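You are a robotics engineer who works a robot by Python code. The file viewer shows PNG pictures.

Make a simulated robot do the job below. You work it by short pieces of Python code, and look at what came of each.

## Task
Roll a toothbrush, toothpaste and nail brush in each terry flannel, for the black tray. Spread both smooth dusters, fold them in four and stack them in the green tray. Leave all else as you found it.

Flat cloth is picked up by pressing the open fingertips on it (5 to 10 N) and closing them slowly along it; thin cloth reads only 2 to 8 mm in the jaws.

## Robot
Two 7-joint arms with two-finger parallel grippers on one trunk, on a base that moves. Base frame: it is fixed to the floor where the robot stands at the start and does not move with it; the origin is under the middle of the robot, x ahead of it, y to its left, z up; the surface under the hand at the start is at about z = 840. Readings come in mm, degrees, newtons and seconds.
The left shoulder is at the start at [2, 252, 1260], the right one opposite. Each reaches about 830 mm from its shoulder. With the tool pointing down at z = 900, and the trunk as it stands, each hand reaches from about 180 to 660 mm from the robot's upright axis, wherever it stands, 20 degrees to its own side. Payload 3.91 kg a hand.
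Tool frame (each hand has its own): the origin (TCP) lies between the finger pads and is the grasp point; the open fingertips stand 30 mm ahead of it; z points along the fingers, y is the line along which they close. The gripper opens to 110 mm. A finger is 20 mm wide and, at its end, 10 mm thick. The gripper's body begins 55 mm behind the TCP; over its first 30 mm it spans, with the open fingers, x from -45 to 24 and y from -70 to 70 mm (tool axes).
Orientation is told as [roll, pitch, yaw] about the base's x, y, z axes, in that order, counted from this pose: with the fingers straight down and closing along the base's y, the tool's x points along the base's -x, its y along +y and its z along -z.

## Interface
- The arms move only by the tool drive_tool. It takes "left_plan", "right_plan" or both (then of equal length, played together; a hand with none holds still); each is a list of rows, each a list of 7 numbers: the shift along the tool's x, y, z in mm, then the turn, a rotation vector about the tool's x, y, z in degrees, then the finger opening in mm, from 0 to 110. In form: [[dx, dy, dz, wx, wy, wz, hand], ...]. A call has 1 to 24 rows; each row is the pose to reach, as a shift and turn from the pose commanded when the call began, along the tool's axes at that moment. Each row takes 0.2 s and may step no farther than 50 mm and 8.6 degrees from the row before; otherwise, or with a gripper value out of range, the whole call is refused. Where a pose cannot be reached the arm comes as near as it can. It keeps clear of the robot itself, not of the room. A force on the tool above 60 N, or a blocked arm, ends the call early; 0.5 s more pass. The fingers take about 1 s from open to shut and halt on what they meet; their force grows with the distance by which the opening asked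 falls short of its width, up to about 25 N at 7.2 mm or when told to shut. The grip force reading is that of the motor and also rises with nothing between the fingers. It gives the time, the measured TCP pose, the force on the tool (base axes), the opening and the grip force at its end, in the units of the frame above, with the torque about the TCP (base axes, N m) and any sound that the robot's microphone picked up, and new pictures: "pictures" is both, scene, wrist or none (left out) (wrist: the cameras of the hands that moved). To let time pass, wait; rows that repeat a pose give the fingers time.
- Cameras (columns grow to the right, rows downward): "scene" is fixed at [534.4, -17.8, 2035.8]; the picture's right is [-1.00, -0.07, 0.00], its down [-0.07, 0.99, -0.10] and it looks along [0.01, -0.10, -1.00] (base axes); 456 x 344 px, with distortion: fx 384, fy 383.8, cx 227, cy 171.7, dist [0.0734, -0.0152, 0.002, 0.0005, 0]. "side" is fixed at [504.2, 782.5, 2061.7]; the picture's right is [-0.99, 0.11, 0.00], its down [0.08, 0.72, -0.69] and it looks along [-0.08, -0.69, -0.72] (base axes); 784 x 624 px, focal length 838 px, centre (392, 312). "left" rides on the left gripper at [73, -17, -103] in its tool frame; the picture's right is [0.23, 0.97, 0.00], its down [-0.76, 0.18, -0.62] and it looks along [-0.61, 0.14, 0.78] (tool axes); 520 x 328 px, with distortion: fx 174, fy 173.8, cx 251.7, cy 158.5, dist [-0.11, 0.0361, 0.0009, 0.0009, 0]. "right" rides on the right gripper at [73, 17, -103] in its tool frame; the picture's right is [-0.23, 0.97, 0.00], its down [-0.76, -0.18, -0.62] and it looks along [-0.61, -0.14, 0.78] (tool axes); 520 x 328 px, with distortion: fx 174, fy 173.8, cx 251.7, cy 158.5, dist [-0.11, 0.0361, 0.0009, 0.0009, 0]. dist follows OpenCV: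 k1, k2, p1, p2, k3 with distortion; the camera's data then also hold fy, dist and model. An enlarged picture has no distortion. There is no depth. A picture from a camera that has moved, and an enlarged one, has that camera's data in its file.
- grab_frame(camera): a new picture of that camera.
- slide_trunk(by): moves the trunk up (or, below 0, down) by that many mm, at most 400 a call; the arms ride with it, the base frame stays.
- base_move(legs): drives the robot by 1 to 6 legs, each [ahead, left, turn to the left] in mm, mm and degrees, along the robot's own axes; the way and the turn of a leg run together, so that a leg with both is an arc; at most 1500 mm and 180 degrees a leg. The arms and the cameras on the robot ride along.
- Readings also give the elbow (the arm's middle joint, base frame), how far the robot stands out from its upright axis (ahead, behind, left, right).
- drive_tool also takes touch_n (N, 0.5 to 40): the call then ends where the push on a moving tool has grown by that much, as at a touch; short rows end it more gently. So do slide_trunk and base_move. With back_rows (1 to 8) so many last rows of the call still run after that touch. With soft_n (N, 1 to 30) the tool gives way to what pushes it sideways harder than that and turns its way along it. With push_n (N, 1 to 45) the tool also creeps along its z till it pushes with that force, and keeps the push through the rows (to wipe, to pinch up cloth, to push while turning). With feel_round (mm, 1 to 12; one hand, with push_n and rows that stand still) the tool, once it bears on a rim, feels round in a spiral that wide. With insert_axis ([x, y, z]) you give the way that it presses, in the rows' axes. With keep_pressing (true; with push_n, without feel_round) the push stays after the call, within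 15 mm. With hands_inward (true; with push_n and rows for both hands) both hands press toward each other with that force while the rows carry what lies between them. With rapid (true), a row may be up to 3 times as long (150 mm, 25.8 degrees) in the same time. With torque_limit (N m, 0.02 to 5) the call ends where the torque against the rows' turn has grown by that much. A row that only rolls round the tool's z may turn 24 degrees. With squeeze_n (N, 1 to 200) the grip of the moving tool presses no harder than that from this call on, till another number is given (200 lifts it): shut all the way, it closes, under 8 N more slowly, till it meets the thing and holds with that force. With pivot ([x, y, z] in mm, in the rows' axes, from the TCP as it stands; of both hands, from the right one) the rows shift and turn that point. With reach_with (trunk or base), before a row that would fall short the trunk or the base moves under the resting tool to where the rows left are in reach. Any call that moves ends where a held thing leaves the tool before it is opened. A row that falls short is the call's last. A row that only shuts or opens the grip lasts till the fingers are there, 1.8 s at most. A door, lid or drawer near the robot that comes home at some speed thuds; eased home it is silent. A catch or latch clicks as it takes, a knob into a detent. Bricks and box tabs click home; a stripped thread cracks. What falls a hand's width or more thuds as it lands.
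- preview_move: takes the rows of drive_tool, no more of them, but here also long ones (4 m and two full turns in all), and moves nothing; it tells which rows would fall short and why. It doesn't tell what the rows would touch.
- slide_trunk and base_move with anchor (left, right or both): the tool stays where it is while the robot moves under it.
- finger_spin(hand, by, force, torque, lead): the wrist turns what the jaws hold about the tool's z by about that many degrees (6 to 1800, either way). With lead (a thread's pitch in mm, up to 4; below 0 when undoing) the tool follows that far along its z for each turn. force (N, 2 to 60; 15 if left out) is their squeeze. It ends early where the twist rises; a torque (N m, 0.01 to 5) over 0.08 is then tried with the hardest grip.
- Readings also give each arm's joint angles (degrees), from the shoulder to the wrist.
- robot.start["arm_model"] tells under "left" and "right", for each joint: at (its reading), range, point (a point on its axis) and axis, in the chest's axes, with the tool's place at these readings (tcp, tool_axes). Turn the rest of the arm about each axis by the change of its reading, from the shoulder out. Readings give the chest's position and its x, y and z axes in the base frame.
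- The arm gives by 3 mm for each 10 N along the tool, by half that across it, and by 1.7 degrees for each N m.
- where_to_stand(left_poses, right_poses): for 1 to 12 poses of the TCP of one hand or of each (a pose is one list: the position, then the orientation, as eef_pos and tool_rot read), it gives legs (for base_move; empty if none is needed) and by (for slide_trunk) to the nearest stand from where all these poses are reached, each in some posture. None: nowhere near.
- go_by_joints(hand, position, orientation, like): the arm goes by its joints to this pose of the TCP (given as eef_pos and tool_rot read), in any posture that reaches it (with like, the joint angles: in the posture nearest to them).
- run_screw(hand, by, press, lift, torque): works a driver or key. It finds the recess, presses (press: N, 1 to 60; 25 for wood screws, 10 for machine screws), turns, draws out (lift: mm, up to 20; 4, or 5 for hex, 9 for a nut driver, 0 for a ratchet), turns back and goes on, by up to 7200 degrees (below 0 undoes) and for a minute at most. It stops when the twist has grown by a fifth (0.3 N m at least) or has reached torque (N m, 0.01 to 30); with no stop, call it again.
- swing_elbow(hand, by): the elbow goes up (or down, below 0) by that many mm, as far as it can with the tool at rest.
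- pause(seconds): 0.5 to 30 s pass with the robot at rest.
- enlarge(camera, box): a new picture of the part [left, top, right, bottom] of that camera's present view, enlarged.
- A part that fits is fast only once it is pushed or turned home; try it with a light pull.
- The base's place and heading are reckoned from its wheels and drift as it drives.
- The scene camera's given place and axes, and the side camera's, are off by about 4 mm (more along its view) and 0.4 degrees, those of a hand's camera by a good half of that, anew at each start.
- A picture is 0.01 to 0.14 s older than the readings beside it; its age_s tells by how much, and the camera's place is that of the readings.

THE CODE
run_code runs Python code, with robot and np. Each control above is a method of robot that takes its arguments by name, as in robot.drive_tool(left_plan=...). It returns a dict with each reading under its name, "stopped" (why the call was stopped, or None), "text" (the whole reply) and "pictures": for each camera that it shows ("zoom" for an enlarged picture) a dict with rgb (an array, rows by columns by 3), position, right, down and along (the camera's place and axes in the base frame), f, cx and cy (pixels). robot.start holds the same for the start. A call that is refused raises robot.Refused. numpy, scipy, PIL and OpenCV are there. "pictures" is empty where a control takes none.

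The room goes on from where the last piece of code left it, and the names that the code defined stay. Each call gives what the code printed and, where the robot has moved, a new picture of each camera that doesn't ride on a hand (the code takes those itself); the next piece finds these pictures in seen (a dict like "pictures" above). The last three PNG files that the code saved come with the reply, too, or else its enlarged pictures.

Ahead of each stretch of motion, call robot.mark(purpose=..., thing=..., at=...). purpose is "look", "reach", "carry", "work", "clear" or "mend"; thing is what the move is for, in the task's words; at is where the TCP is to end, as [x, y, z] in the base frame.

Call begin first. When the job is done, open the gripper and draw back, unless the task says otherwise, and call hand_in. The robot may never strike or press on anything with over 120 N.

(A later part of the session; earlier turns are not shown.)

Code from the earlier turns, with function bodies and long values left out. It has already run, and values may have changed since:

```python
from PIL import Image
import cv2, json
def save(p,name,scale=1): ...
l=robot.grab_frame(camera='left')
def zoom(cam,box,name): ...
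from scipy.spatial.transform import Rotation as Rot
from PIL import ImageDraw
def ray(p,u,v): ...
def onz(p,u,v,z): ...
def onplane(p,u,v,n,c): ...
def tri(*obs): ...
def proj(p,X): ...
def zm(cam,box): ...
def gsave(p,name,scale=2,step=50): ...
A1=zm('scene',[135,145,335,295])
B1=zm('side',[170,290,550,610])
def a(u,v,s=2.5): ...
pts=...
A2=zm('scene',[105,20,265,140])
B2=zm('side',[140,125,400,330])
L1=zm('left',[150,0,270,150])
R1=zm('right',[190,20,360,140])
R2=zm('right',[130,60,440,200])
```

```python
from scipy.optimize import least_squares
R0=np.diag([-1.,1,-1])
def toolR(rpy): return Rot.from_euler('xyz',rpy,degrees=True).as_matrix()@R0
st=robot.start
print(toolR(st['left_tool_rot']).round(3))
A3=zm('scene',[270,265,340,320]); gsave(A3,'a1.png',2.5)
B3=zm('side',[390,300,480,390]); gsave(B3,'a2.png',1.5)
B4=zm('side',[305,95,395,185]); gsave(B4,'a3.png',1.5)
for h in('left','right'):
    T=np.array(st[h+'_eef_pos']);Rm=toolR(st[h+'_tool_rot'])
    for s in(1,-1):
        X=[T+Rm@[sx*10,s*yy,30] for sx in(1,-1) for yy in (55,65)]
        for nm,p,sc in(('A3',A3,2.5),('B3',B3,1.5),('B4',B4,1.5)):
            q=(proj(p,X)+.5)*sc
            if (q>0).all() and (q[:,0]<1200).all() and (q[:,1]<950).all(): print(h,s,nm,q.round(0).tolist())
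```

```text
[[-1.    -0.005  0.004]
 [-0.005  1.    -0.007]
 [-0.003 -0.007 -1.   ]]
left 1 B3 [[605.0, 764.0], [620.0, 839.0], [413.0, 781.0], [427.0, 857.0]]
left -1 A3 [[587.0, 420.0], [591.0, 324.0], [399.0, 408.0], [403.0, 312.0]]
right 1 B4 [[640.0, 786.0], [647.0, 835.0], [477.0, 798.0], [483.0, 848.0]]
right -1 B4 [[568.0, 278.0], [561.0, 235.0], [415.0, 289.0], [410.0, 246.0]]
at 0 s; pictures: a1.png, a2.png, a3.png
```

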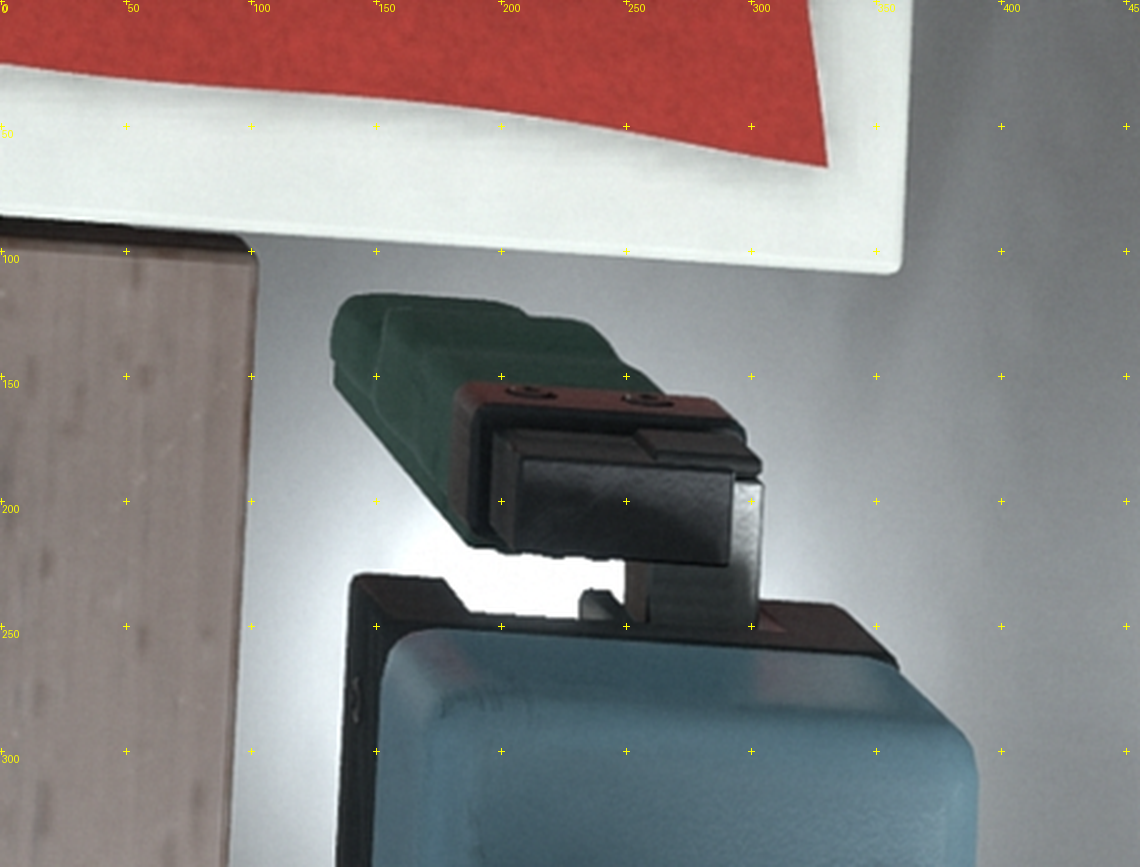

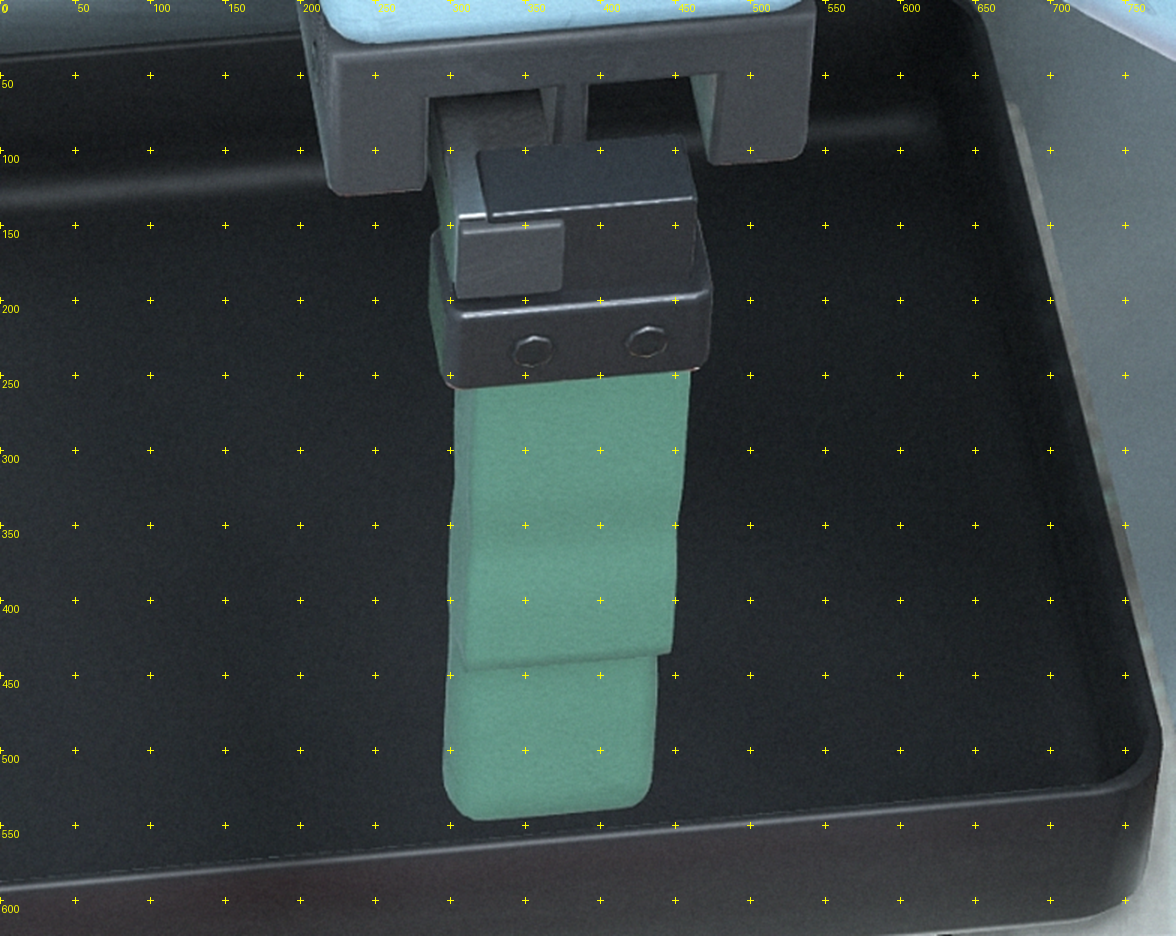

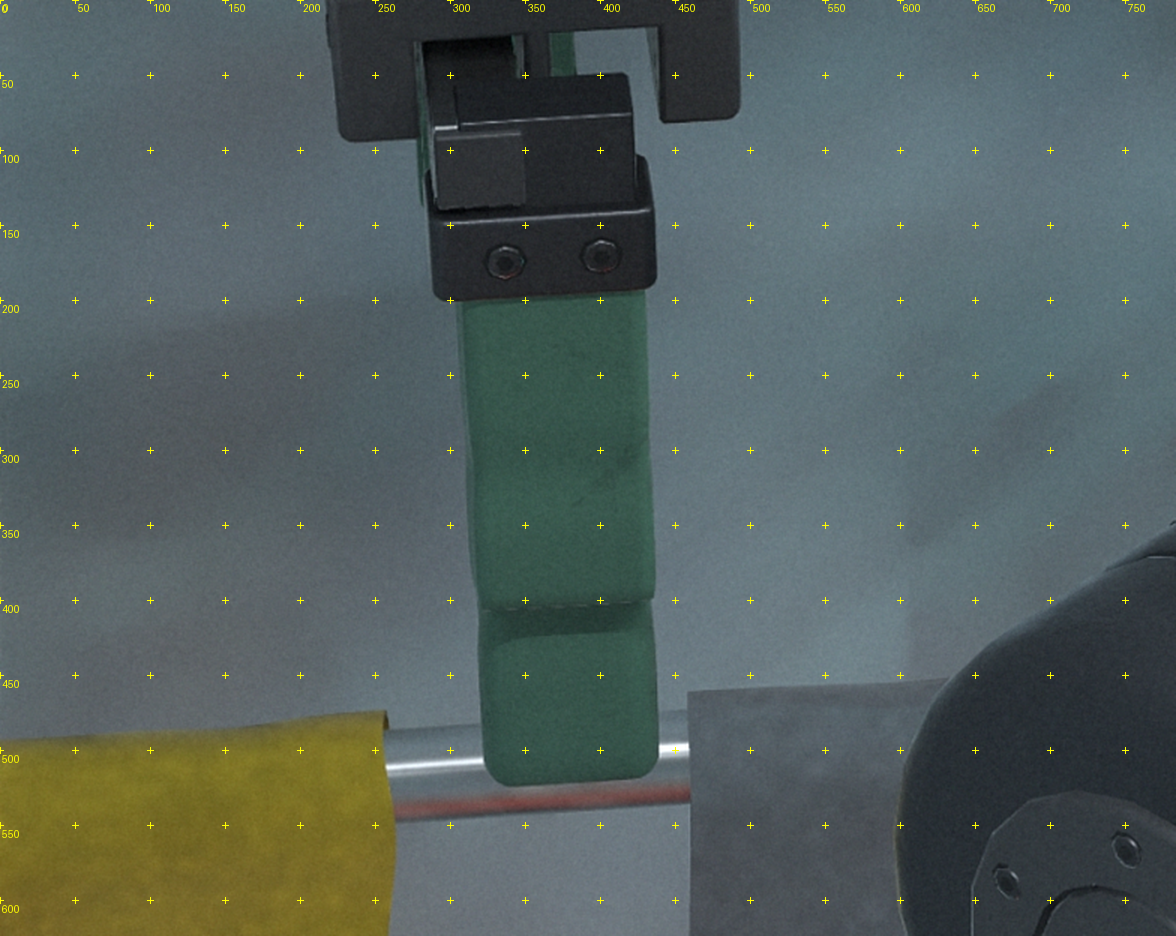

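```python
V={'A1':(A1,2.5,'scene'),'A2':(A2,2.5,'scene'),'A3':(A3,2.5,'scene'),'B1':(B1,1.5,'side'),'B2':(B2,1.5,'side'),'B3':(B3,1.5,'side'),'B4':(B4,1.5,'side'),
'L1':(L1,2.5,'left'),'R1':(R1,2.5,'right'),'R2':(R2,2.5,'right')}
F={'c_fr':dict(A1=(511,200),B1=(472,382),L1=(443,437),R1=(560,369)),
'c_fl':dict(A1=(472,693),B1=(493,782),L1=(815,527),R1=(1019,258)),
'c_nr':dict(A1=(1084,255),B1=(980,347)),
'c_nl':dict(A1=(1058,746),B1=(1068,735)),
'pe1':dict(A1=(379,613),B1=(393,729),L1=(754,585),R1=(947,376)),
'pe2':dict(A1=(374,673),B1=(393,785),L1=(794,593),R1=(1000,362)),
'rbr':dict(A1=(380,146),B1=(350,351),L1=(413,536),R1=(542,507)),
'tbr':dict(A1=(434,416),B1=(424,546),L1=(613,526),R1=(766,382)),
'tab_fl':dict(B1=(82,878),L1=(803,771),R1=(1037,607)),
'tab_nl':dict(A1=(1085,786),B1=(1105,768)),
'tp1':dict(B1=(173,617),L1=(638,697),R1=(814,598)),
'tp2':dict(B1=(149,663),L1=(668,716),R1=(855,604)),
'y_nf':dict(A2=(1010,612),B2=(852,495),R1=(175,535)),
'y_nb':dict(B2=(858,409),R1=(105,559)),
'y_ntop':dict(B2=(862,180),R2=(191,358),A2=(1079,430)),
'trail_r':dict(A2=(415,746),B2=(318,515),R2=(499,556)),
'trail_l':dict(B1=(120,530),R2=(1205,433)),
}
cams=['scene','side','left','right']
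def corr(p,c):
    q=dict(p); Rm=Rot.from_rotvec(np.radians(c[3:6])).as_matrix()
    q['position']=np.array(p['position'])+c[:3]
    for k in('right','down','along'): q[k]=Rm@np.array(p[k])
    return q
names=list(F)
X0=[tri(*[(V[v][0],*a(*uv,V[v][1])) for v,uv in F[n].items()])[0] for n in names]
def tipw(h,loc): return np.array(st[h+'_eef_pos'])+toolR(st[h+'_tool_rot'])@np.array(loc,float)
known=[('B3',(550,813),tipw('left',[0,63,29])),('B4',(572,782),tipw('right',[0,63,29])),('A3',(428,297),tipw('left',[0,-64,28]))]
def res(x):
    C={c:x[6*i:6*i+6] for i,c in enumerate(cams)}; P=x[24:].reshape(-1,3); r=[]
    for n,X in zip(names,P):
        for v,uv in F[n].items():
            p=corr(V[v][0],C[V[v][2]]); o,d=ray(p,*a(*uv,V[v][1])); e=(X-o)-d*(d@(X-o)); r+=list(e/(1.0 if n[0]!='y' and n[:2]!='tr' else 2.5))
    for v,uv,X in known:
        p=corr(V[v][0],C[V[v][2]]); o,d=ray(p,*a(*uv,V[v][1])); e=(X-o)-d*(d@(X-o)); r+=list(e/3)
    for c in cams:
        s=(3,0.3) if c in('scene','side') else (3,0.3)
        r+=list(C[c][:3]/s[0])+list(C[c][3:]/s[1])
    return np.array(r)
sol=least_squares(res,np.r_[np.zeros(24),np.ravel(X0)])
CC={c:sol.x[6*i:6*i+6] for i,c in enumerate(cams)}
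for c in cams: print(c,CC[c].round(2))
for n,X in zip(names,sol.x[24:].reshape(-1,3)): print(n,X.round(1),tri(*[(corr(V[v][0],CC[V[v][2]]),*a(*uv,V[v][1])) for v,uv in F[n].items()])[1])
print(sol.cost)
```

```text
scene [-1.98  0.89 -0.   -0.13  0.55 -0.09]
side [ 0.27 -0.21 -1.25  0.17 -0.05  0.21]
left [-1.88  2.1  -1.26  0.32  0.18 -0.2 ]
right [ 1.92 -0.33  3.16  0.09 -0.52  0.01]
c_fr [ 535.3 -113.4  844.3] [0.4, 0.6, 0.9, 0.7]
c_fl [537.7 149.8 840.8] [0.5, 0.3, 0.4, 0.4]
c_nr [ 222.5 -105.4  843.4] [0.1, 0.1]
c_nl [224.8 156.9 841.8] [0.1, 0.1]
pe1 [590.7 111.9 841. ] [0.4, 1.0, 0.7, 0.3]
pe2 [591.3 143.5 837.9] [0.3, 0.4, 0.7, 0.1]
rbr [ 608.1 -137.9  852.6] [0.4, 0.1, 0.3, 0.5]
tbr [568.1   4.9 850.4] [0.5, 0.5, 0.5, 0.3]
tab_fl [754.1 178.6 836.5] [0.6, 0.7, 0.2]
tab_nl [208.8 177.1 839.6] [0.1, 0.1]
tp1 [711.5  29.1 839.9] [0.4, 0.7, 0.4]
tp2 [723.7  56.1 838.9] [0.6, 0.4, 0.8]
y_nf [ 495.1 -264.7 1150. ] [1.2, 0.5, 1.1]
y_nb [ 491.2 -282.4 1175.1] [0.8, 0.8]
y_ntop [ 483.4 -284.5 1274.1] [0.2, 0.3, 0.4]
trail_r [ 673.  -192.1 1219. ] [0.6, 1.4, 1.7]
trail_l [ 670.3  219.9 1218.6] [0.5, 0.5]
12.957564928839483
at 0 s; pictures: none, as the robot has not moved
```

```python
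def res2(x):
    P=dict(zip(names,x[24:].reshape(-1,3)))
    zs=np.array([P[n][2] for n in('c_fr','c_fl','c_nr','c_nl')])
    return np.r_[res(x),(zs-zs.mean())/0.5,(P['tab_fl'][2]-P['tab_nl'][2])/1.0,(P['pe1'][2]-P['pe2'][2])/1.]
sol=least_squares(res2,sol.x)
CC={c:sol.x[6*i:6*i+6] for i,c in enumerate(cams)}
for c in cams: print(c,CC[c].round(2))
for n,X in zip(names,sol.x[24:].reshape(-1,3)): print(n,X.round(1))
# hand camera corrections in tool axes
HC={}
for h in('left','right'):
    Rm=toolR(st[h+'_tool_rot']); HC[h]=(Rm.T@CC[h][:3],Rm.T@CC[h][3:])
cur=dict(st)
def cfix(p,cam):
    if cam in('scene','side'): return corr(p,CC[cam])
    Rm=toolR(cur[cam+'_tool_rot']); return corr(p,np.r_[Rm@HC[cam][0],Rm@HC[cam][1]])
def Z(cam,box): return cfix(zm(cam,box),cam)
def G(cam): return cfix(robot.grab_frame(camera=cam)['pictures'][cam],cam)
def ortho(p,z,xr,yr,s=2.,name=None,step=50,marks=()):
    # picture: up = +x, left = +y
    xs=np.arange(xr[1],xr[0],-1/s); ys=np.arange(yr[1],yr[0],-1/s)
    XX,YY=np.meshgrid(xs,ys,indexing='ij')
    q=proj(p,np.stack([XX.ravel(),YY.ravel(),np.full(XX.size,z)],1)).astype(np.float32)
    im=cv2.remap(p['rgb'],q[:,0].reshape(XX.shape),q[:,1].reshape(XX.shape),cv2.INTER_CUBIC)
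    I=Image.fromarray(im); d=ImageDraw.Draw(I)
    for x in range(int(np.ceil(xr[0]/step))*step,int(xr[1])+1,step):
        for y in range(int(np.ceil(yr[0]/step))*step,int(yr[1])+1,step):
            u=(yr[1]-y)*s; v=(xr[1]-x)*s
            d.line([u-4,v,u+4,v],fill=(255,255,0)); d.line([u,v-4,u,v+4],fill=(255,255,0))
        d.text((2,(xr[1]-x)*s-12),'x%d'%x,fill=(255,0,255))
    for y in range(int(np.ceil(yr[0]/step))*step,int(yr[1])+1,step): d.text(((yr[1]-y)*s+2,2),'y%d'%y,fill=(255,0,255))
    for m in marks:
        u=(yr[1]-m[1])*s; v=(xr[1]-m[0])*s; d.ellipse([u-3,v-3,u+3,v+3],outline=(0,0,255))
    if name: I.save(name)
    return im
def boxfor(cam,pts,m=6):
    p=cfix(robot.start['pictures'][cam],cam) if cam in('scene','side') else G(cam)
    q=proj(p,pts); H,W=p['rgb'].shape[:2]
    return [int(max(0,q[:,0].min()-m)),int(max(0,q[:,1].min()-m)),int(min(W,q[:,0].max()+m)),int(min(H,q[:,1].max()+m))]
def top(cam,z,xr,yr,s=2.,name='t.png',step=50,marks=()):
    p=Z(cam,boxfor(cam,[[x,y,z] for x in xr for y in yr]))
    return p,ortho(p,z,xr,yr,s,name,step,marks)
top('side',840,(180,780),(-380,200),1.7,'a1.png')
top('scene',875,(180,780),(-380,200),1.7,'a2.png')
top('right',848,(520,780),(-200,200),3,'a3.png')
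```

```text
scene [-2.19  0.84  0.17 -0.12  0.51 -0.03]
side [ 0.16 -0.77 -0.89  0.23 -0.08  0.21]
left [-1.82  2.19 -1.45  0.38  0.16 -0.24]
right [ 1.71 -0.41  3.53  0.1  -0.54  0.  ]
c_fr [ 536.  -113.7  841.2]
c_fl [538.  150.3 840.9]
c_nr [ 222.5 -105.7  841. ]
c_nl [225.1 157.2 841. ]
pe1 [591.4 112.4 838.9]
pe2 [591.5 144.1 838.4]
rbr [ 608.7 -137.9  851. ]
tbr [568.6   5.2 849.3]
tab_fl [754.5 179.1 836.5]
tab_nl [208.6 177.1 836.7]
tp1 [712.1  29.6 839. ]
tp2 [724.3  56.5 838.1]
y_nf [ 495.5 -265.2 1148.4]
y_nb [ 491.6 -283.3 1173.3]
y_ntop [ 483.8 -285.2 1272.7]
trail_r [ 673.5 -192.1 1218.3]
trail_l [ 670.6  220.4 1218.7]
at 0 s; pictures: a1.png, a2.png, a3.png
```

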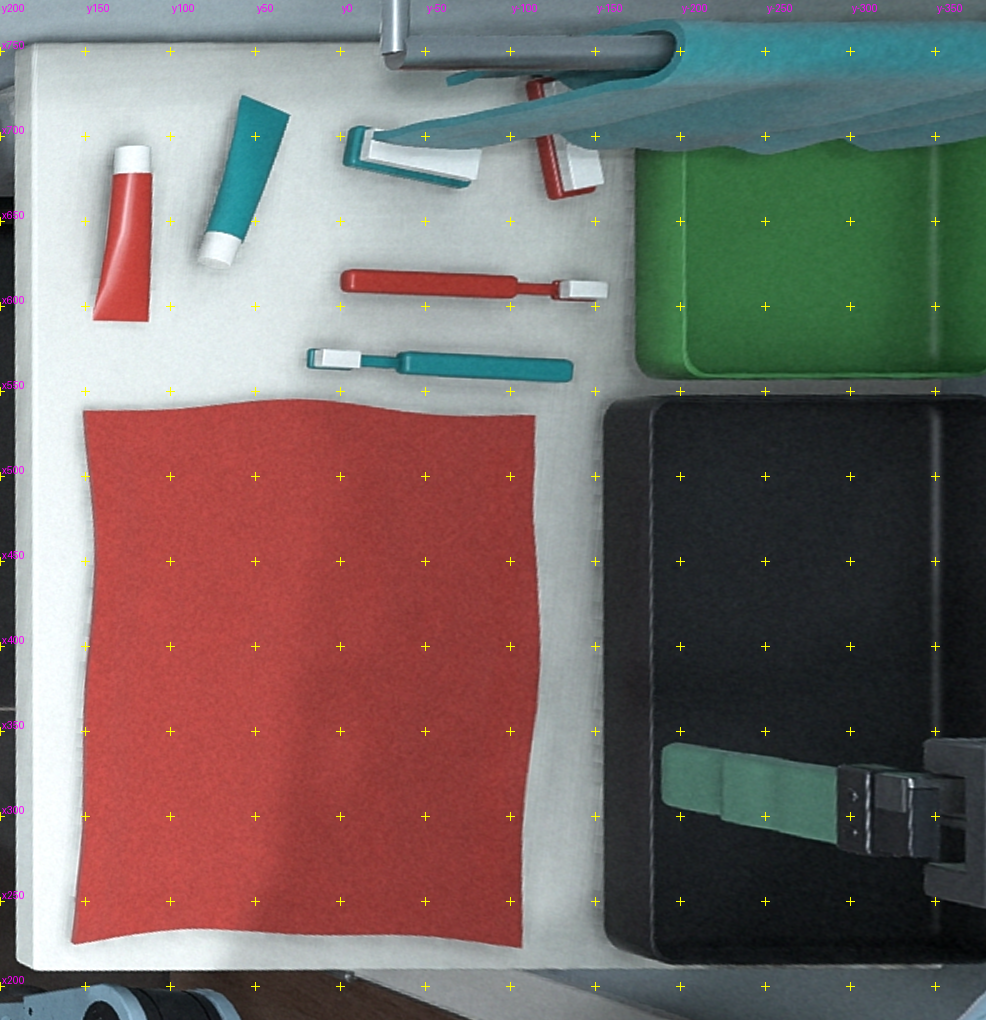

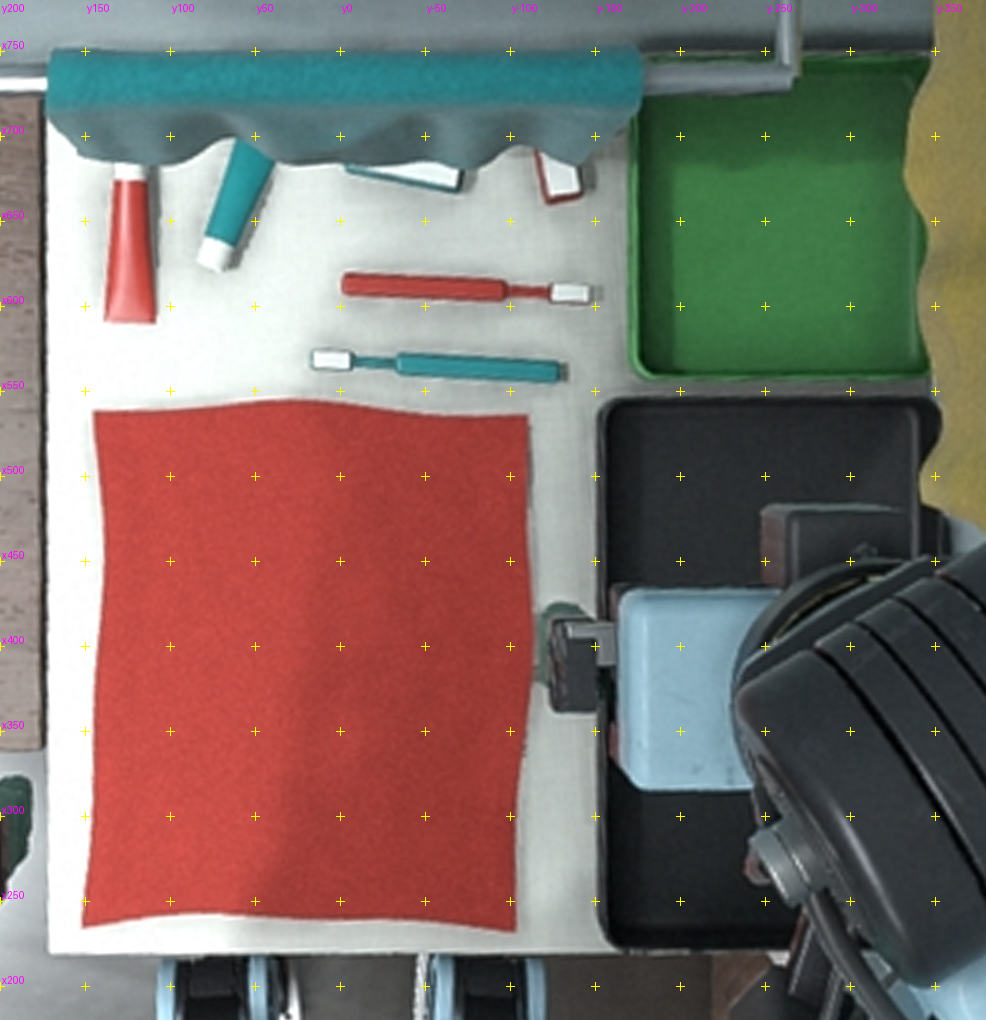

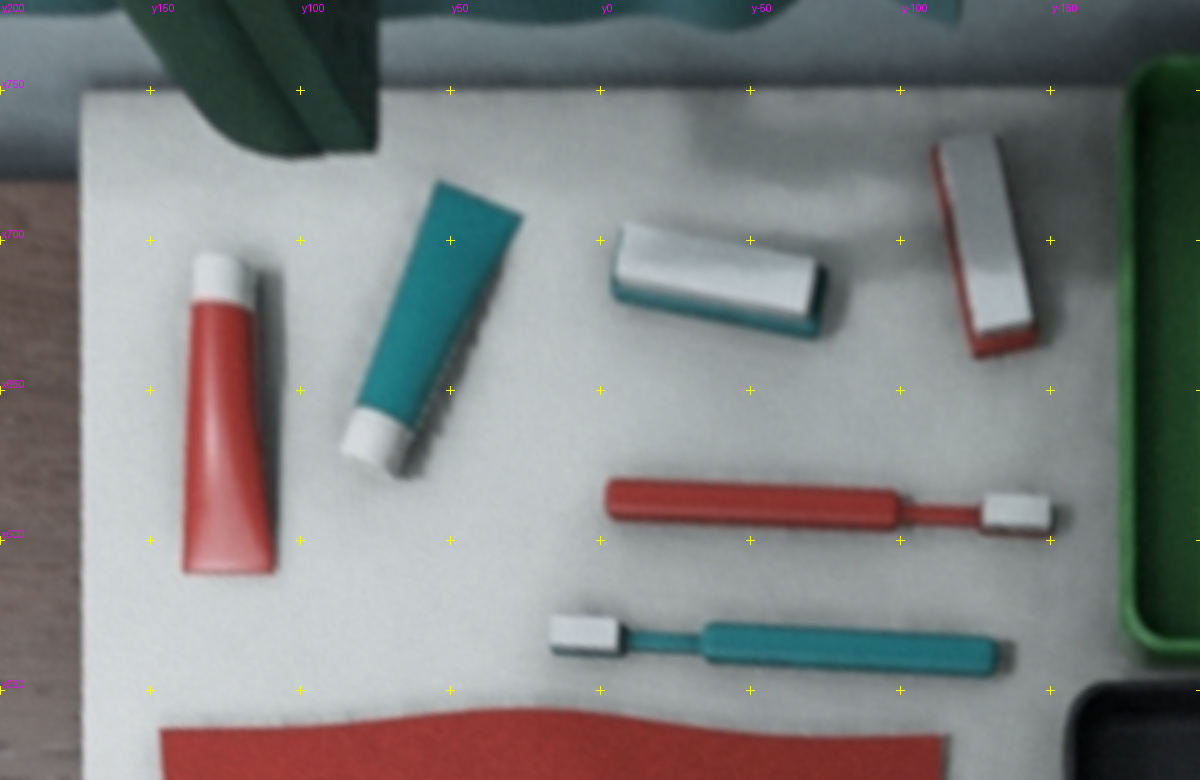

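```python
B5=Z('side',[470,60,784,400]); gsave(B5,'a1.png',1.5)
B6=Z('side',[440,380,784,624]); gsave(B6,'a2.png',1.5)
A5=Z('scene',[240,0,456,200]); gsave(A5,'a3.png',2.5)
pv=robot.preview_move(right_plan=[[100,100,500,0,0,0,110]])
print(pv)
```

```text
{'stopped': None, 'text': 'every row is in reach', 'every row is in reach': '', 'pictures': {}}
at 0 s; pictures: scene, side, a1.png, a2.png, a3.png
```

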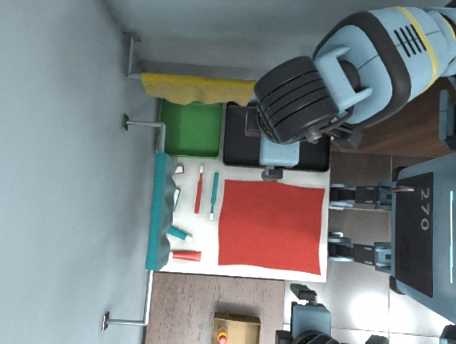

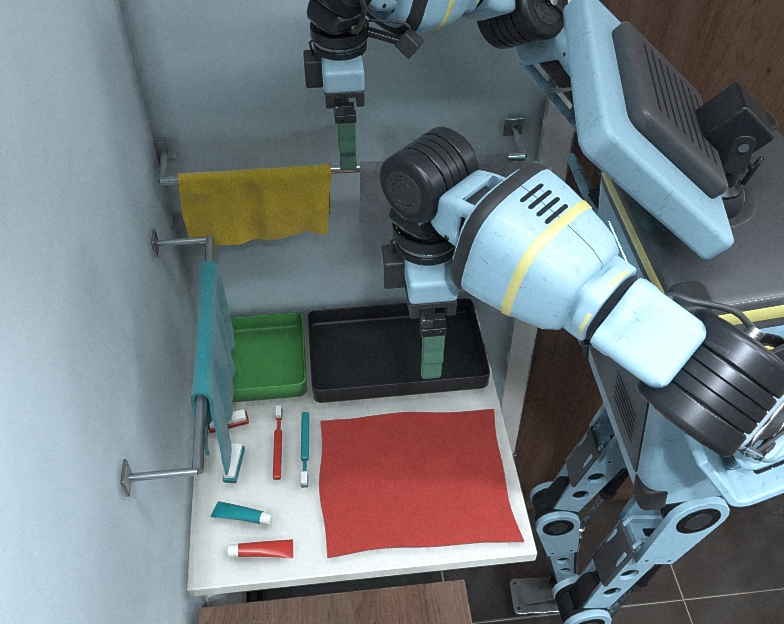

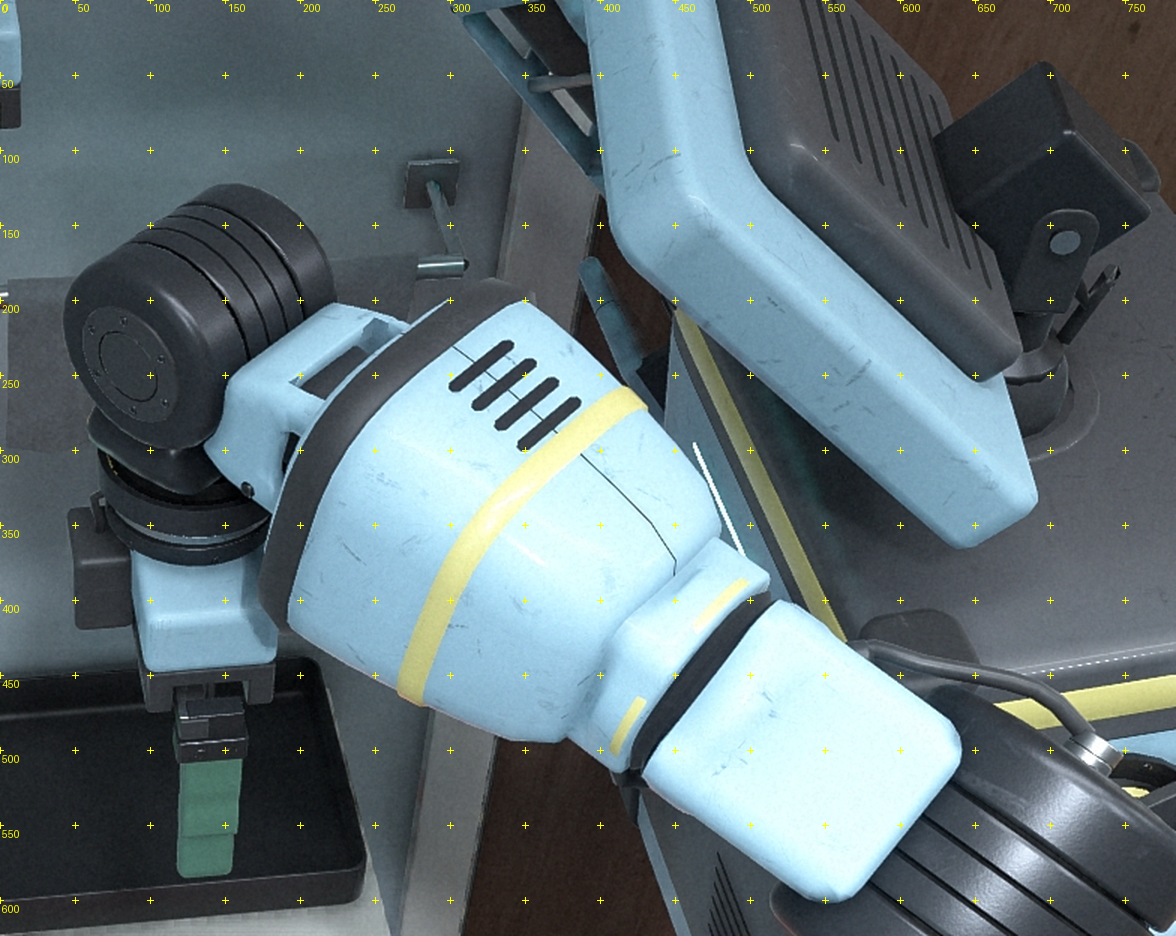

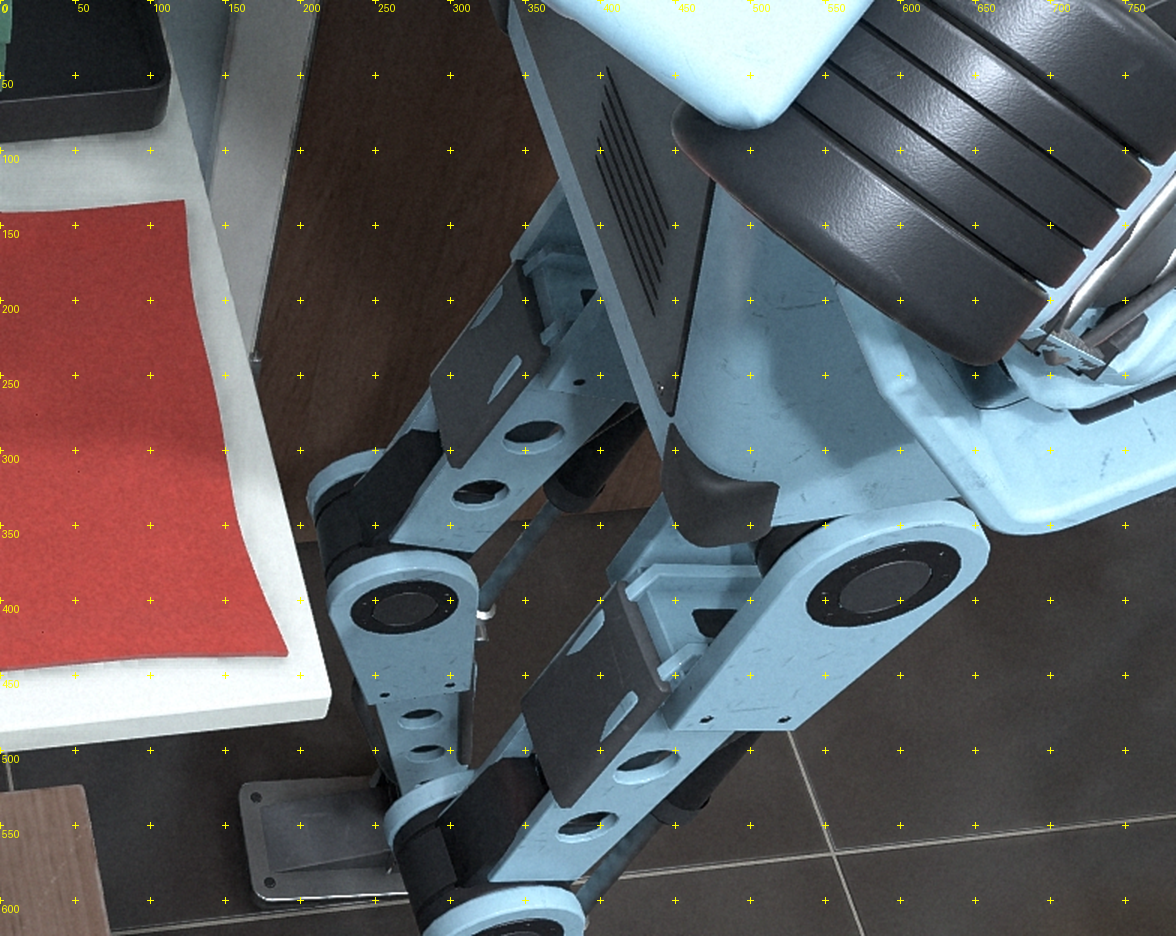

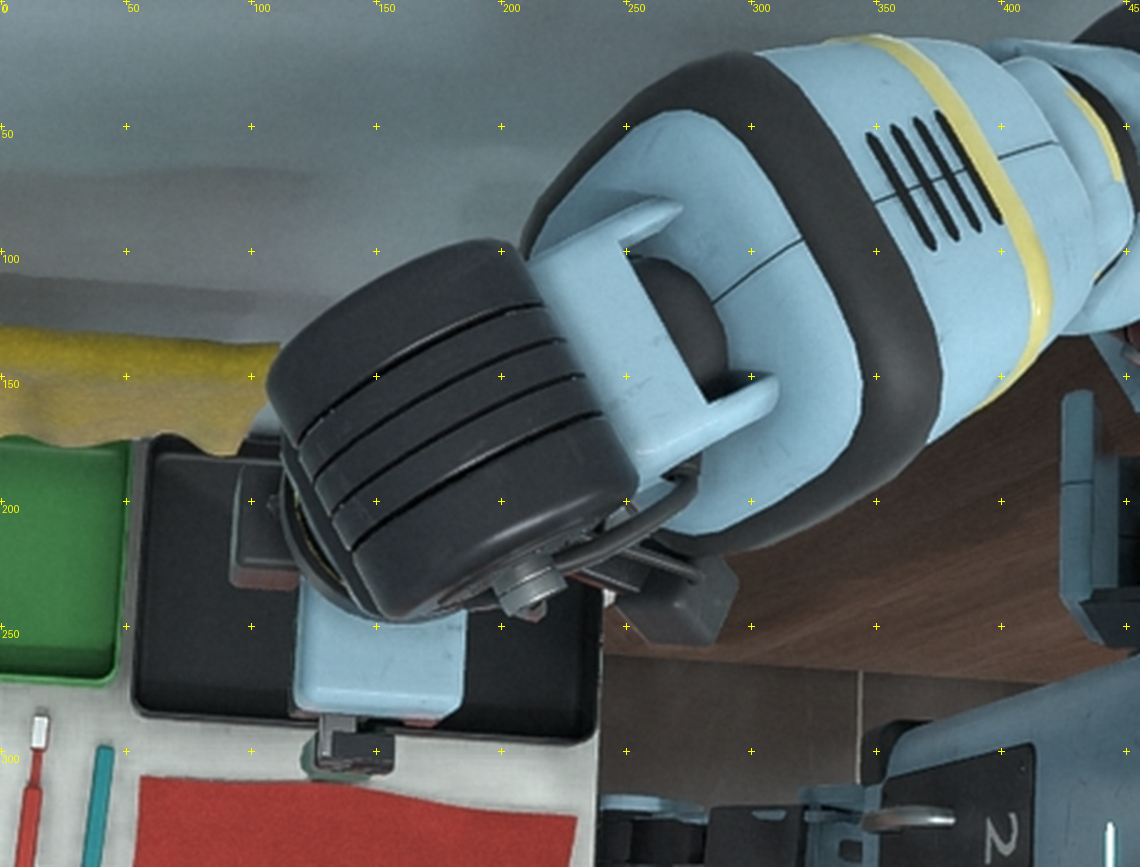

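```python
cA1,cA2,cB1,cB2,cR1,cR2,cL1=[corr(p,CC[c]) for p,c in((A1,'scene'),(A2,'scene'),(B1,'side'),(B2,'side'),(R1,'right'),(R2,'right'),(L1,'left'))]
print('right wall plate',tri((cA2,*a(192,135)),(cB2,*a(113,115,1.5))))
print('right rail far end',tri((cA2,*a(165,405)),(cB2,*a(92,260,1.5))))
print('back wall plate',tri((cA2,*a(152,735)),(cB2,*a(78,540,1.5))))
print('door bottom',onz(A5,*a(605,655),0),onz(A5,*a(1040,683),0), onz(B6,*a(300,545,1.5),0),onz(B6,*a(640,508,1.5),0))
print('rail near end',onz(B5,*a(465,265,1.5),1262), 'plate',onz(B5,*a(432,183,1.5),1262))
print('rail mid',onz(cB2,*a(880,205,1.5),1262), 'grey far top',onz(cB2,*a(994,170,1.5),1272),'grey near top',onz(B5,*a(420,255,1.5),1272), 'yellow far top',onz(cB2,*a(174,226,1.5),1272))
print('grey far bottom',tri((cB2,*a(990,445,1.5)),(cR1,*a(87,400))))
print('teal right-front bottom',tri((cR2,*a(585,400)),(cA1,*a(240,128))),tri((cR1,*a(613,724)),(cB1,*a(222,165,1.5))))
print('teal left-front bottom',tri((cR2,*a(900,345)),(cB1,*a(203,542,1.5))))
print('teal left-back bottom',onplane(cB1,*a(145,484,1.5),[0,1,0],118))
print('teal top ends',onz(cA1,*a(145,50),1232),onz(cA1,*a(95,718),1232))
print('counter corner',tri((cA1,*a(852,775)),(cB1,*a(893,848,1.5))))
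AM=robot.start['arm_model']
def chest(c=None):
    c=c or cur
    return np.array(c['chest position'],float),np.array(c['chest axes'],float).T
def fk(h,q,c=None):
    m=AM[h]; P=[np.array(p,float) for p in m['point']]+[np.array(m['tcp'],float)]; Ax=[np.array(x,float) for x in m['axis']]
    T=np.array(m['tool_axes'],float).T
    Rc=np.eye(3); tc=np.zeros(3); out=[]; axs=[]
    for i in range(7):
        out.append(Rc@P[i]+tc); axs.append(Rc@Ax[i])
        Ri=Rot.from_rotvec(Ax[i]/np.linalg.norm(Ax[i])*np.radians(q[i]-m['at'][i])).as_matrix()
        tc=tc+Rc@(P[i]-Ri@P[i]); Rc=Rc@Ri
    out.append(Rc@P[7]+tc)
    cp,cR=chest(c)
    return np.array(out)@cR.T+cp, cR@Rc@T, np.array(axs)@cR.T
for h in('left','right'):
    P,Rm,ax=fk(h,st[h+'_joint angles']); print(P.round(0),Rm.round(3))
```

```text
right wall plate (array([ 744. , -355.1, 1270.4]), [0.6, 0.6])
right rail far end (array([ 745.2, -275.3, 1268.1]), [0.3, 0.3])
back wall plate (array([ 753. , -189.5, 1218.8]), [0.4, 0.4])
door bottom [ -20.14485607 -368.39396882    0.        ] [-555.86711976 -371.30663112    0.        ] [   1.9973255  -365.79420233    0.        ] [-281.79720076 -368.66084381    0.        ]
rail near end [ 173.57257055 -285.05932621 1262.        ] plate [ 175.31574436 -368.33312446 1262.        ]
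rail mid [ 478.1903811  -284.44399394 1262.        ] grey far top [ 438.16754041 -286.54691459 1272.        ] grey near top [ 201.28559592 -283.97358682 1272.        ] yellow far top [ 717.52607301 -285.92495796 1272.        ]
grey far bottom (array([ 444.7, -270.7, 1162.1]), [0.6, 0.6])
teal right-front bottom (array([ 657.9, -119.1, 1059.8]), [0.8, 0.8]) (array([ 659.3, -118.5, 1053.7]), [1.2, 1.2])
teal left-front bottom (array([ 663.6,  124.6, 1059.3]), [1.9, 1.9])
teal left-back bottom [ 682.95103224  118.         1100.4411208 ]
teal top ends [ 673.14875531 -128.09053641 1232.        ] [ 670.22004297  113.50797662 1232.        ]
counter corner (array([324.6, 187.7, 790.5]), [0.9, 0.9])
[[   2.  182. 1260.]
 [   2.  252. 1260.]
 [  52.  296. 1334.]
 [ 187.  375. 1510.]
 [ 264.  319. 1549.]
 [ 402.  166. 1586.]
 [ 402.  166. 1531.]
 [ 402.  165. 1396.]] [[-1.    -0.005  0.003]
 [-0.005  1.    -0.008]
 [-0.003 -0.008 -1.   ]]
[[   2. -182. 1260.]
 [   2. -252. 1260.]
 [  60. -264. 1341.]
 [ 212. -271. 1520.]
 [ 295. -240. 1573.]
 [ 466. -138. 1635.]
 [ 465. -138. 1580.]
 [ 464. -138. 1445.]] [[-1.    -0.001 -0.008]
 [-0.001  1.    -0.002]
 [ 0.008 -0.003 -1.   ]]
at 0 s; pictures: none, as the robot has not moved
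```

```python
import time
print('foot',onz(B6,*a(240,787,1.5),10),onz(B6,*a(252,898,1.5),10))
print('knee R',tri((B6,*a(405,607,1.5)),(cfix(st['pictures']['scene'],'scene'),345,207)))
print('chest front low',tri((B6,*a(672,430,1.5)),(cfix(st['pictures']['scene'],'scene'),391,280)))
def rodr(ax,t):
    x,y,z=ax; c=np.cos(t); s=np.sin(t); C=1-c
    return np.array([[c+x*x*C,x*y*C-z*s,x*z*C+y*s],[y*x*C+z*s,c+y*y*C,y*z*C-x*s],[z*x*C-y*s,z*y*C+x*s,c+z*z*C]])
MM={}
for h in('left','right'):
    m=AM[h]; Ax=np.array(m['axis'],float); Ax/=np.linalg.norm(Ax,axis=1)[:,None]
    T=Rot.from_matrix(np.array(m['tool_axes'],float).T).as_matrix()
    MM[h]=(np.array(m['point']+[m['tcp']],float),Ax,T,np.array(m['at']),np.array(m['range']))
def fk(h,q,c=None):
    P,Ax,T,at,_=MM[h]; Rc=np.eye(3); tc=np.zeros(3); out=[]; axs=[]; d=np.radians(np.array(q)-at)
    for i in range(7):
        out.append(Rc@P[i]+tc); axs.append(Rc@Ax[i])
        Ri=rodr(Ax[i],d[i]); tc=tc+Rc@(P[i]-Ri@P[i]); Rc=Rc@Ri
    out.append(Rc@P[7]+tc)
    cp,cR=chest(c)
    return np.array(out)@cR.T+cp, cR@Rc@T, np.array(axs)@cR.T
def rv(Rm): return Rot.from_matrix(Rm).as_rotvec()
def ik(h,pos,Rm,q0,c=None,it=60,elb=None):
    q=np.array(q0,float); rg=MM[h][4]
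    for k in range(it):
        P,Rr,ax=fk(h,q,c)
        e=np.r_[(np.array(pos)-P[7])/300,rv(Rm@Rr.T)]
        J=np.vstack([np.cross(ax,P[7]-P[:7]).T/300,ax.T])
        if np.linalg.norm(e)<1e-3 and elb is None: break
        n=np.linalg.norm(e); es=e*min(1,0.3/max(n,1e-9))
        free=np.ones(7)
        for _ in range(2):
            Jf=J*free; Ji=Jf.T@np.linalg.inv(Jf@Jf.T+1e-4*np.eye(6)); dq=Ji@es
            if elb is not None:
                Je=np.cross(ax,P[3]-P[:7]).T/300; Je[:,3:]=0
                g=Je.T@((np.array(elb)-P[3])/300)*free; dq=dq+(np.eye(7)-Ji@Jf)@g*0.5
            qn=q+np.degrees(dq); bad=(qn<rg[:,0]+2)|(qn>rg[:,1]-2)
            if not (bad&(free>0)).any(): break
            free[bad]=0
        q=np.clip(qn,rg[:,0]+2,rg[:,1]-2)
    P,Rr,ax=fk(h,q,c)
    return q,np.linalg.norm(P[7]-pos),np.degrees(np.linalg.norm(rv(Rm@Rr.T)))
def spheres(h,q,c=None):
    P,Rr,ax=fk(h,q,c); S=[]
    for t in(.3,.55,.8,1): S.append((P[1]+(P[3]-P[1])*t,58,'up'))
    for t,r in((.25,50),(.45,65),(.62,78),(1,68)): S.append((P[3]+(P[5]-P[3])*t,r,'fore' if t<1 else 'wrist'))
    for loc,r in(([0,0,-130],48),([-8,-30,-78],36),([-8,30,-78],36),([75,17*(1 if h=='right' else -1),-112],28)): S.append((P[7]+Rr@np.array(loc,float),r,'hand'))
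    return S
def dbox(p,lo,hi):
    d=np.maximum(np.array(lo)-p,p-np.array(hi)); return np.linalg.norm(np.maximum(d,0))+min(d.max(),0)
OBS={'rwall':([-900,-900,0],[900,-356,2500]),'bwall':([754,-900,0],[900,1500,2500]),'table':([209,-360,815],[760,178,838]),
'counter':([325,188,0],[760,1500,790]),'box':([400,300,790],[600,480,900]),'trays':([212,-355,838],[750,-156,876]),
'rrail':([170,-290,1256],[752,-270,1276]),'rrail_s':([166,-360,1256],[184,-270,1276]),'brail':([662,-198,1209],[680,226,1228]),
'grey':([198,-292,1150],[448,-262,1276]),'yellow':([482,-292,1140],[720,-255,1276]),'teal':([645,-130,1052],[690,128,1234])}
def clear(h,q,c=None,skip=()):
    out={}
    for p,r,n in spheres(h,q,c):
        for k,(lo,hi) in OBS.items():
            if k in skip: continue
            d=dbox(p,lo,hi)-r
            if d<out.get(k,(1e9,))[0]: out[k]=(round(d),n)
    return sorted([(v[0],k,v[1]) for k,v in out.items()])[:3]
def basec(x,y,hd):
    Rz=rodr([0,0,1],np.radians(hd)); cp,cR=chest(st)
    return {'chest position':Rz@(cp-[2.3,.4,0])+[x,y,0],'chest axes':(Rz@cR).T}
def RT(yaw,lean_x=0,lean_y=0):
    # yaw first; then body leans toward +x by lean_x and toward +y by lean_y
    return rodr([0,1,0],np.radians(lean_x))@rodr([1,0,0],np.radians(-lean_y))@rodr([0,0,1],np.radians(yaw))@R0
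def rpy(Rm): return Rot.from_matrix(Rm@R0.T).as_euler('xyz',degrees=True)
for h in('left','right'): print(clear(h,st[h+'_joint angles']))
```

```text
foot [  94.85425823 -162.99635963   10.        ] [103.8261098  -77.20693784  10.        ]
knee R (array([ 49. , -63.4, 457.7]), [9.1, 9.1])
chest front low (array([ 66.7, 136.5, 968.3]), [4.6, 4.6])
[(284, 'bwall', 'wrist'), (300, 'teal', 'hand'), (316, 'brail', 'hand')]
[(27, 'rwall', 'up'), (61, 'rrail_s', 'up'), (64, 'rrail', 'up')]
at 0 s; pictures: none, as the robot has not moved
```

```python
rng=np.random.default_rng(0)
def selfclear(h,q,c=None):
    cp,cR=chest(c); m=1e9
    for p,r,n in spheres(h,q,c)[2:]:
        l=cR.T@(p-cp)
        m=min(m,dbox(l,[-130,-150,-420],[105,150,90])-r,dbox(l,[-60,-130,90],[150,130,400])-r)
    return round(m)
def family(h,pos,Rm,c=None,n=30,skip=(),seeds=None):
    rg=MM[h][4]; out=[]
    for k in range(n):
        q0=rng.uniform(rg[:,0],rg[:,1]); q0[0]=rng.uniform(-20,110); q0[1]=rng.uniform(-10,70); q0[2]=rng.uniform(-120,60); q0[3]=rng.uniform(40,110)
        q,e,er=ik(h,pos,Rm,q0,c,it=40)
        if e<1 and er<.5:
            out.append((clear(h,q,c,skip)[0],selfclear(h,q,c),q.round(0),fk(h,q,c)[0][3].round(0)))
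    return out
t0=time.time()
f=family('right',np.array([430,-45,880.]),RT(90,0,-10),basec(40,120,0),40,skip=('table',))
for o in sorted(f,key=lambda o:o[3][2]): print(o)
print(time.time()-t0)
f=family('left',np.array([430,85,880.]),RT(-90,0,10),basec(40,120,0),40,skip=('table',))
for o in sorted(f,key=lambda o:o[3][2]): print(o)
```

```text
((34, 'trays', 'up'), 93, array([  24.,   11.,  -19.,  105., -153.,  112.,  118.]), array([ 164., -185.,  954.]))
((34, 'trays', 'up'), 90, array([  24.,   10.,  -19.,  105., -153.,  113.,  117.]), array([ 163., -183.,  954.]))
((35, 'trays', 'up'), 102, array([  25.,   13.,  -21.,  105., -150.,  111.,  120.]), array([ 167., -196.,  958.]))
((39, 'trays', 'up'), 118, array([  26.,   17.,  -25.,  105.,   34., -109.,  -56.]), array([ 173., -216.,  965.]))
((40, 'trays', 'up'), 119, array([  26.,   17.,  -25.,  105., -146.,  109.,  124.]), array([ 174., -217.,  966.]))
((41, 'trays', 'up'), 122, array([  27.,   18.,  -26.,  105., -145.,  108.,  125.]), array([ 175., -221.,  968.]))
((41, 'trays', 'up'), 123, array([  27.,   18.,  -26.,  105.,   36., -108.,  -55.]), array([ 176., -223.,  969.]))
((38, 'rwall', 'up'), 156, array([  32.,   26.,  -36.,  105., -136.,  102.,  133.]), array([ 193., -260.,  992.]))
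((25, 'rwall', 'up'), 166, array([ 34.,  28., -40., 105.,  47., -99., -45.]), array([ 199., -273., 1002.]))
((-6, 'rwall', 'up'), 194, array([ 42.,  35., -52., 105.,  55., -91., -38.]), array([ 221., -304., 1038.]))
((-18, 'rwall', 'up'), 206, array([ 48.,  38., -60., 105.,  59., -87., -35.]), array([ 234., -316., 1059.]))
((-30, 'grey', 'up'), 215, array([  55.,   41.,  -70.,  105., -117.,   81.,  148.]), array([ 249., -327., 1087.]))
((-32, 'grey', 'up'), 216, array([  56.,   41.,  -71.,  105., -116.,   80.,  149.]), array([ 250., -328., 1090.]))
((-50, 'grey', 'up'), 220, array([  62.,   42.,  -79.,  105., -113.,   75.,  151.]), array([ 262., -333., 1113.]))
((-56, 'grey', 'up'), 221, array([ 66.,  42., -84., 105.,  69., -73., -28.]), array([ 269., -335., 1125.]))
((-56, 'grey', 'up'), 226, array([ 76.,  42., -97., 105.,  73., -65., -25.]), array([ 287., -335., 1162.]))
((-56, 'grey', 'up'), 226, array([ 77.,  42., -99., 105.,  74., -64., -25.]), array([ 289., -334., 1166.]))
((-59, 'grey', 'up'), 228, array([  83.,   41., -106.,  105.,   77.,  -60.,  -24.]), array([ 299., -330., 1187.]))
((-63, 'grey', 'up'), 229, array([  87.,   40., -112.,  105.,   79.,  -56.,  -23.]), array([ 306., -326., 1203.]))
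((-39, 'grey', 'up'), 198, array([ 108.,   27., -142.,  105.,  -86.,   33.,  160.]), array([ 344., -267., 1295.]))
((-34, 'grey', 'up'), 194, array([ 109.,   26., -144.,  105.,   95.,  -31.,  -21.]), array([ 345., -262., 1300.]))
((-30, 'grey', 'up'), 191, array([ 110.,   25., -145.,  105.,   96.,  -30.,  -21.]), array([ 347., -257., 1304.]))
1.1800878047943115
((111, 'box', 'fore'), 6, array([  29.,  -13.,  -31.,   88.,    9., -108.,  -54.]), array([184., 279., 973.]))
((116, 'box', 'hand'), -6, array([  27.,  -17.,  -27.,   88.,    4., -108.,  -58.]), array([175., 264., 974.]))
((116, 'box', 'hand'), -15, array([  26.,  -19.,  -24.,   88.,   -0., -108.,  -61.]), array([166., 250., 976.]))
((102, 'box', 'fore'), 35, array([  33.,   -7.,  -38.,   88.,   20., -105.,  -45.]), array([207., 312., 977.]))
((116, 'box', 'hand'), -19, array([  25.,  -21.,  -22.,   88.,   -3., -108.,  -63.]), array([162., 242., 977.]))
((116, 'box', 'hand'), -19, array([  25.,  -21.,  -23.,   88.,   -2., -108.,  -63.]), array([162., 243., 977.]))
((116, 'box', 'hand'), -18, array([  25.,  -20.,  -23.,   88.,   -2., -108.,  -62.]), array([164., 245., 977.]))
((116, 'box', 'hand'), -19, array([  25.,  -21.,  -23.,   88.,   -2., -108.,  -63.]), array([162., 243., 977.]))
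((116, 'box', 'hand'), -19, array([  25.,  -21.,  -22.,   88.,   -2., -108.,  -63.]), array([162., 243., 977.]))
((101, 'box', 'fore'), 37, array([  34.,   -7.,  -39.,   88., -159.,  105.,  136.]), array([210., 315., 978.]))
((99, 'box', 'fore'), 45, array([  35.,   -5.,  -41.,   88., -157.,  104.,  138.]), array([216., 323., 980.]))
((94, 'box', 'fore'), 63, array([  38.,   -2.,  -46.,   88., -151.,  102.,  142.]), array([231., 340., 988.]))
((91, 'box', 'fore'), 83, array([ 43.,   2., -53.,  88.,  36., -99., -33.]), array([ 250.,  359., 1000.]))
((90, 'box', 'fore'), 85, array([  43.,    2.,  -53.,   88., -143.,   99.,  148.]), array([ 251.,  361., 1002.]))
((90, 'box', 'fore'), 87, array([ 44.,   3., -54.,  88.,  37., -98., -32.]), array([ 253.,  363., 1003.]))
((91, 'box', 'fore'), 95, array([ 46.,   4., -57.,  88.,  40., -96., -29.]), array([ 262.,  370., 1010.]))
((91, 'box', 'fore'), 97, array([  46.,    4.,  -58.,   88., -139.,   96.,  151.]), array([ 264.,  372., 1012.]))
((91, 'box', 'fore'), 99, array([ 47.,   5., -59.,  88.,  42., -96., -28.]), array([ 266.,  374., 1014.]))
((92, 'box', 'fore'), 106, array([ 49.,   6., -61.,  88.,  44., -94., -27.]), array([ 274.,  380., 1021.]))
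((95, 'box', 'fore'), 116, array([ 52.,   7., -65.,  88.,  48., -91., -24.]), array([ 284.,  388., 1033.]))
((99, 'box', 'fore'), 126, array([ 55.,   9., -70.,  88.,  52., -88., -22.]), array([ 296.,  395., 1046.]))
((99, 'box', 'fore'), 126, array([ 55.,   9., -70.,  88.,  52., -88., -22.]), array([ 296.,  395., 1046.]))
((107, 'box', 'fore'), 141, array([ 62.,  11., -79.,  88.,  59., -82., -17.]), array([ 316.,  405., 1075.]))
((115, 'box', 'fore'), 150, array([ 67.,  11., -86.,  88.,  64., -77., -14.]), array([ 330.,  408., 1098.]))
((116, 'box', 'hand'), 159, array([  78.,   11., -100.,   88., -107.,   67.,  170.]), array([ 353.,  406., 1147.]))
((116, 'box', 'hand'), 156, array([  90.,    7., -116.,   88.,   85.,  -53.,   -7.]), array([ 370.,  386., 1208.]))
((116, 'box', 'hand'), 156, array([  90.,    7., -116.,   88.,   85.,  -53.,   -7.]), array([ 370.,  385., 1209.]))
((116, 'box', 'hand'), 96, array([ 107.,   -6., -140.,   88.,  111.,  -31.,  -12.]), array([ 368.,  319., 1293.]))
((116, 'box', 'hand'), 91, array([ 108.,   -7., -141.,   88.,  -66.,   30.,  167.]), array([ 367.,  313., 1298.]))
((116, 'box', 'hand'), 87, array([ 108.,   -8., -143.,   88.,  -64.,   28.,  166.]), array([ 365.,  307., 1302.]))
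((116, 'box', 'hand'), 84, array([ 109.,   -9., -144.,   88.,  118.,  -27.,  -16.]), array([ 364.,  303., 1305.]))
at 0 s; pictures: none, as the robot has not moved
```

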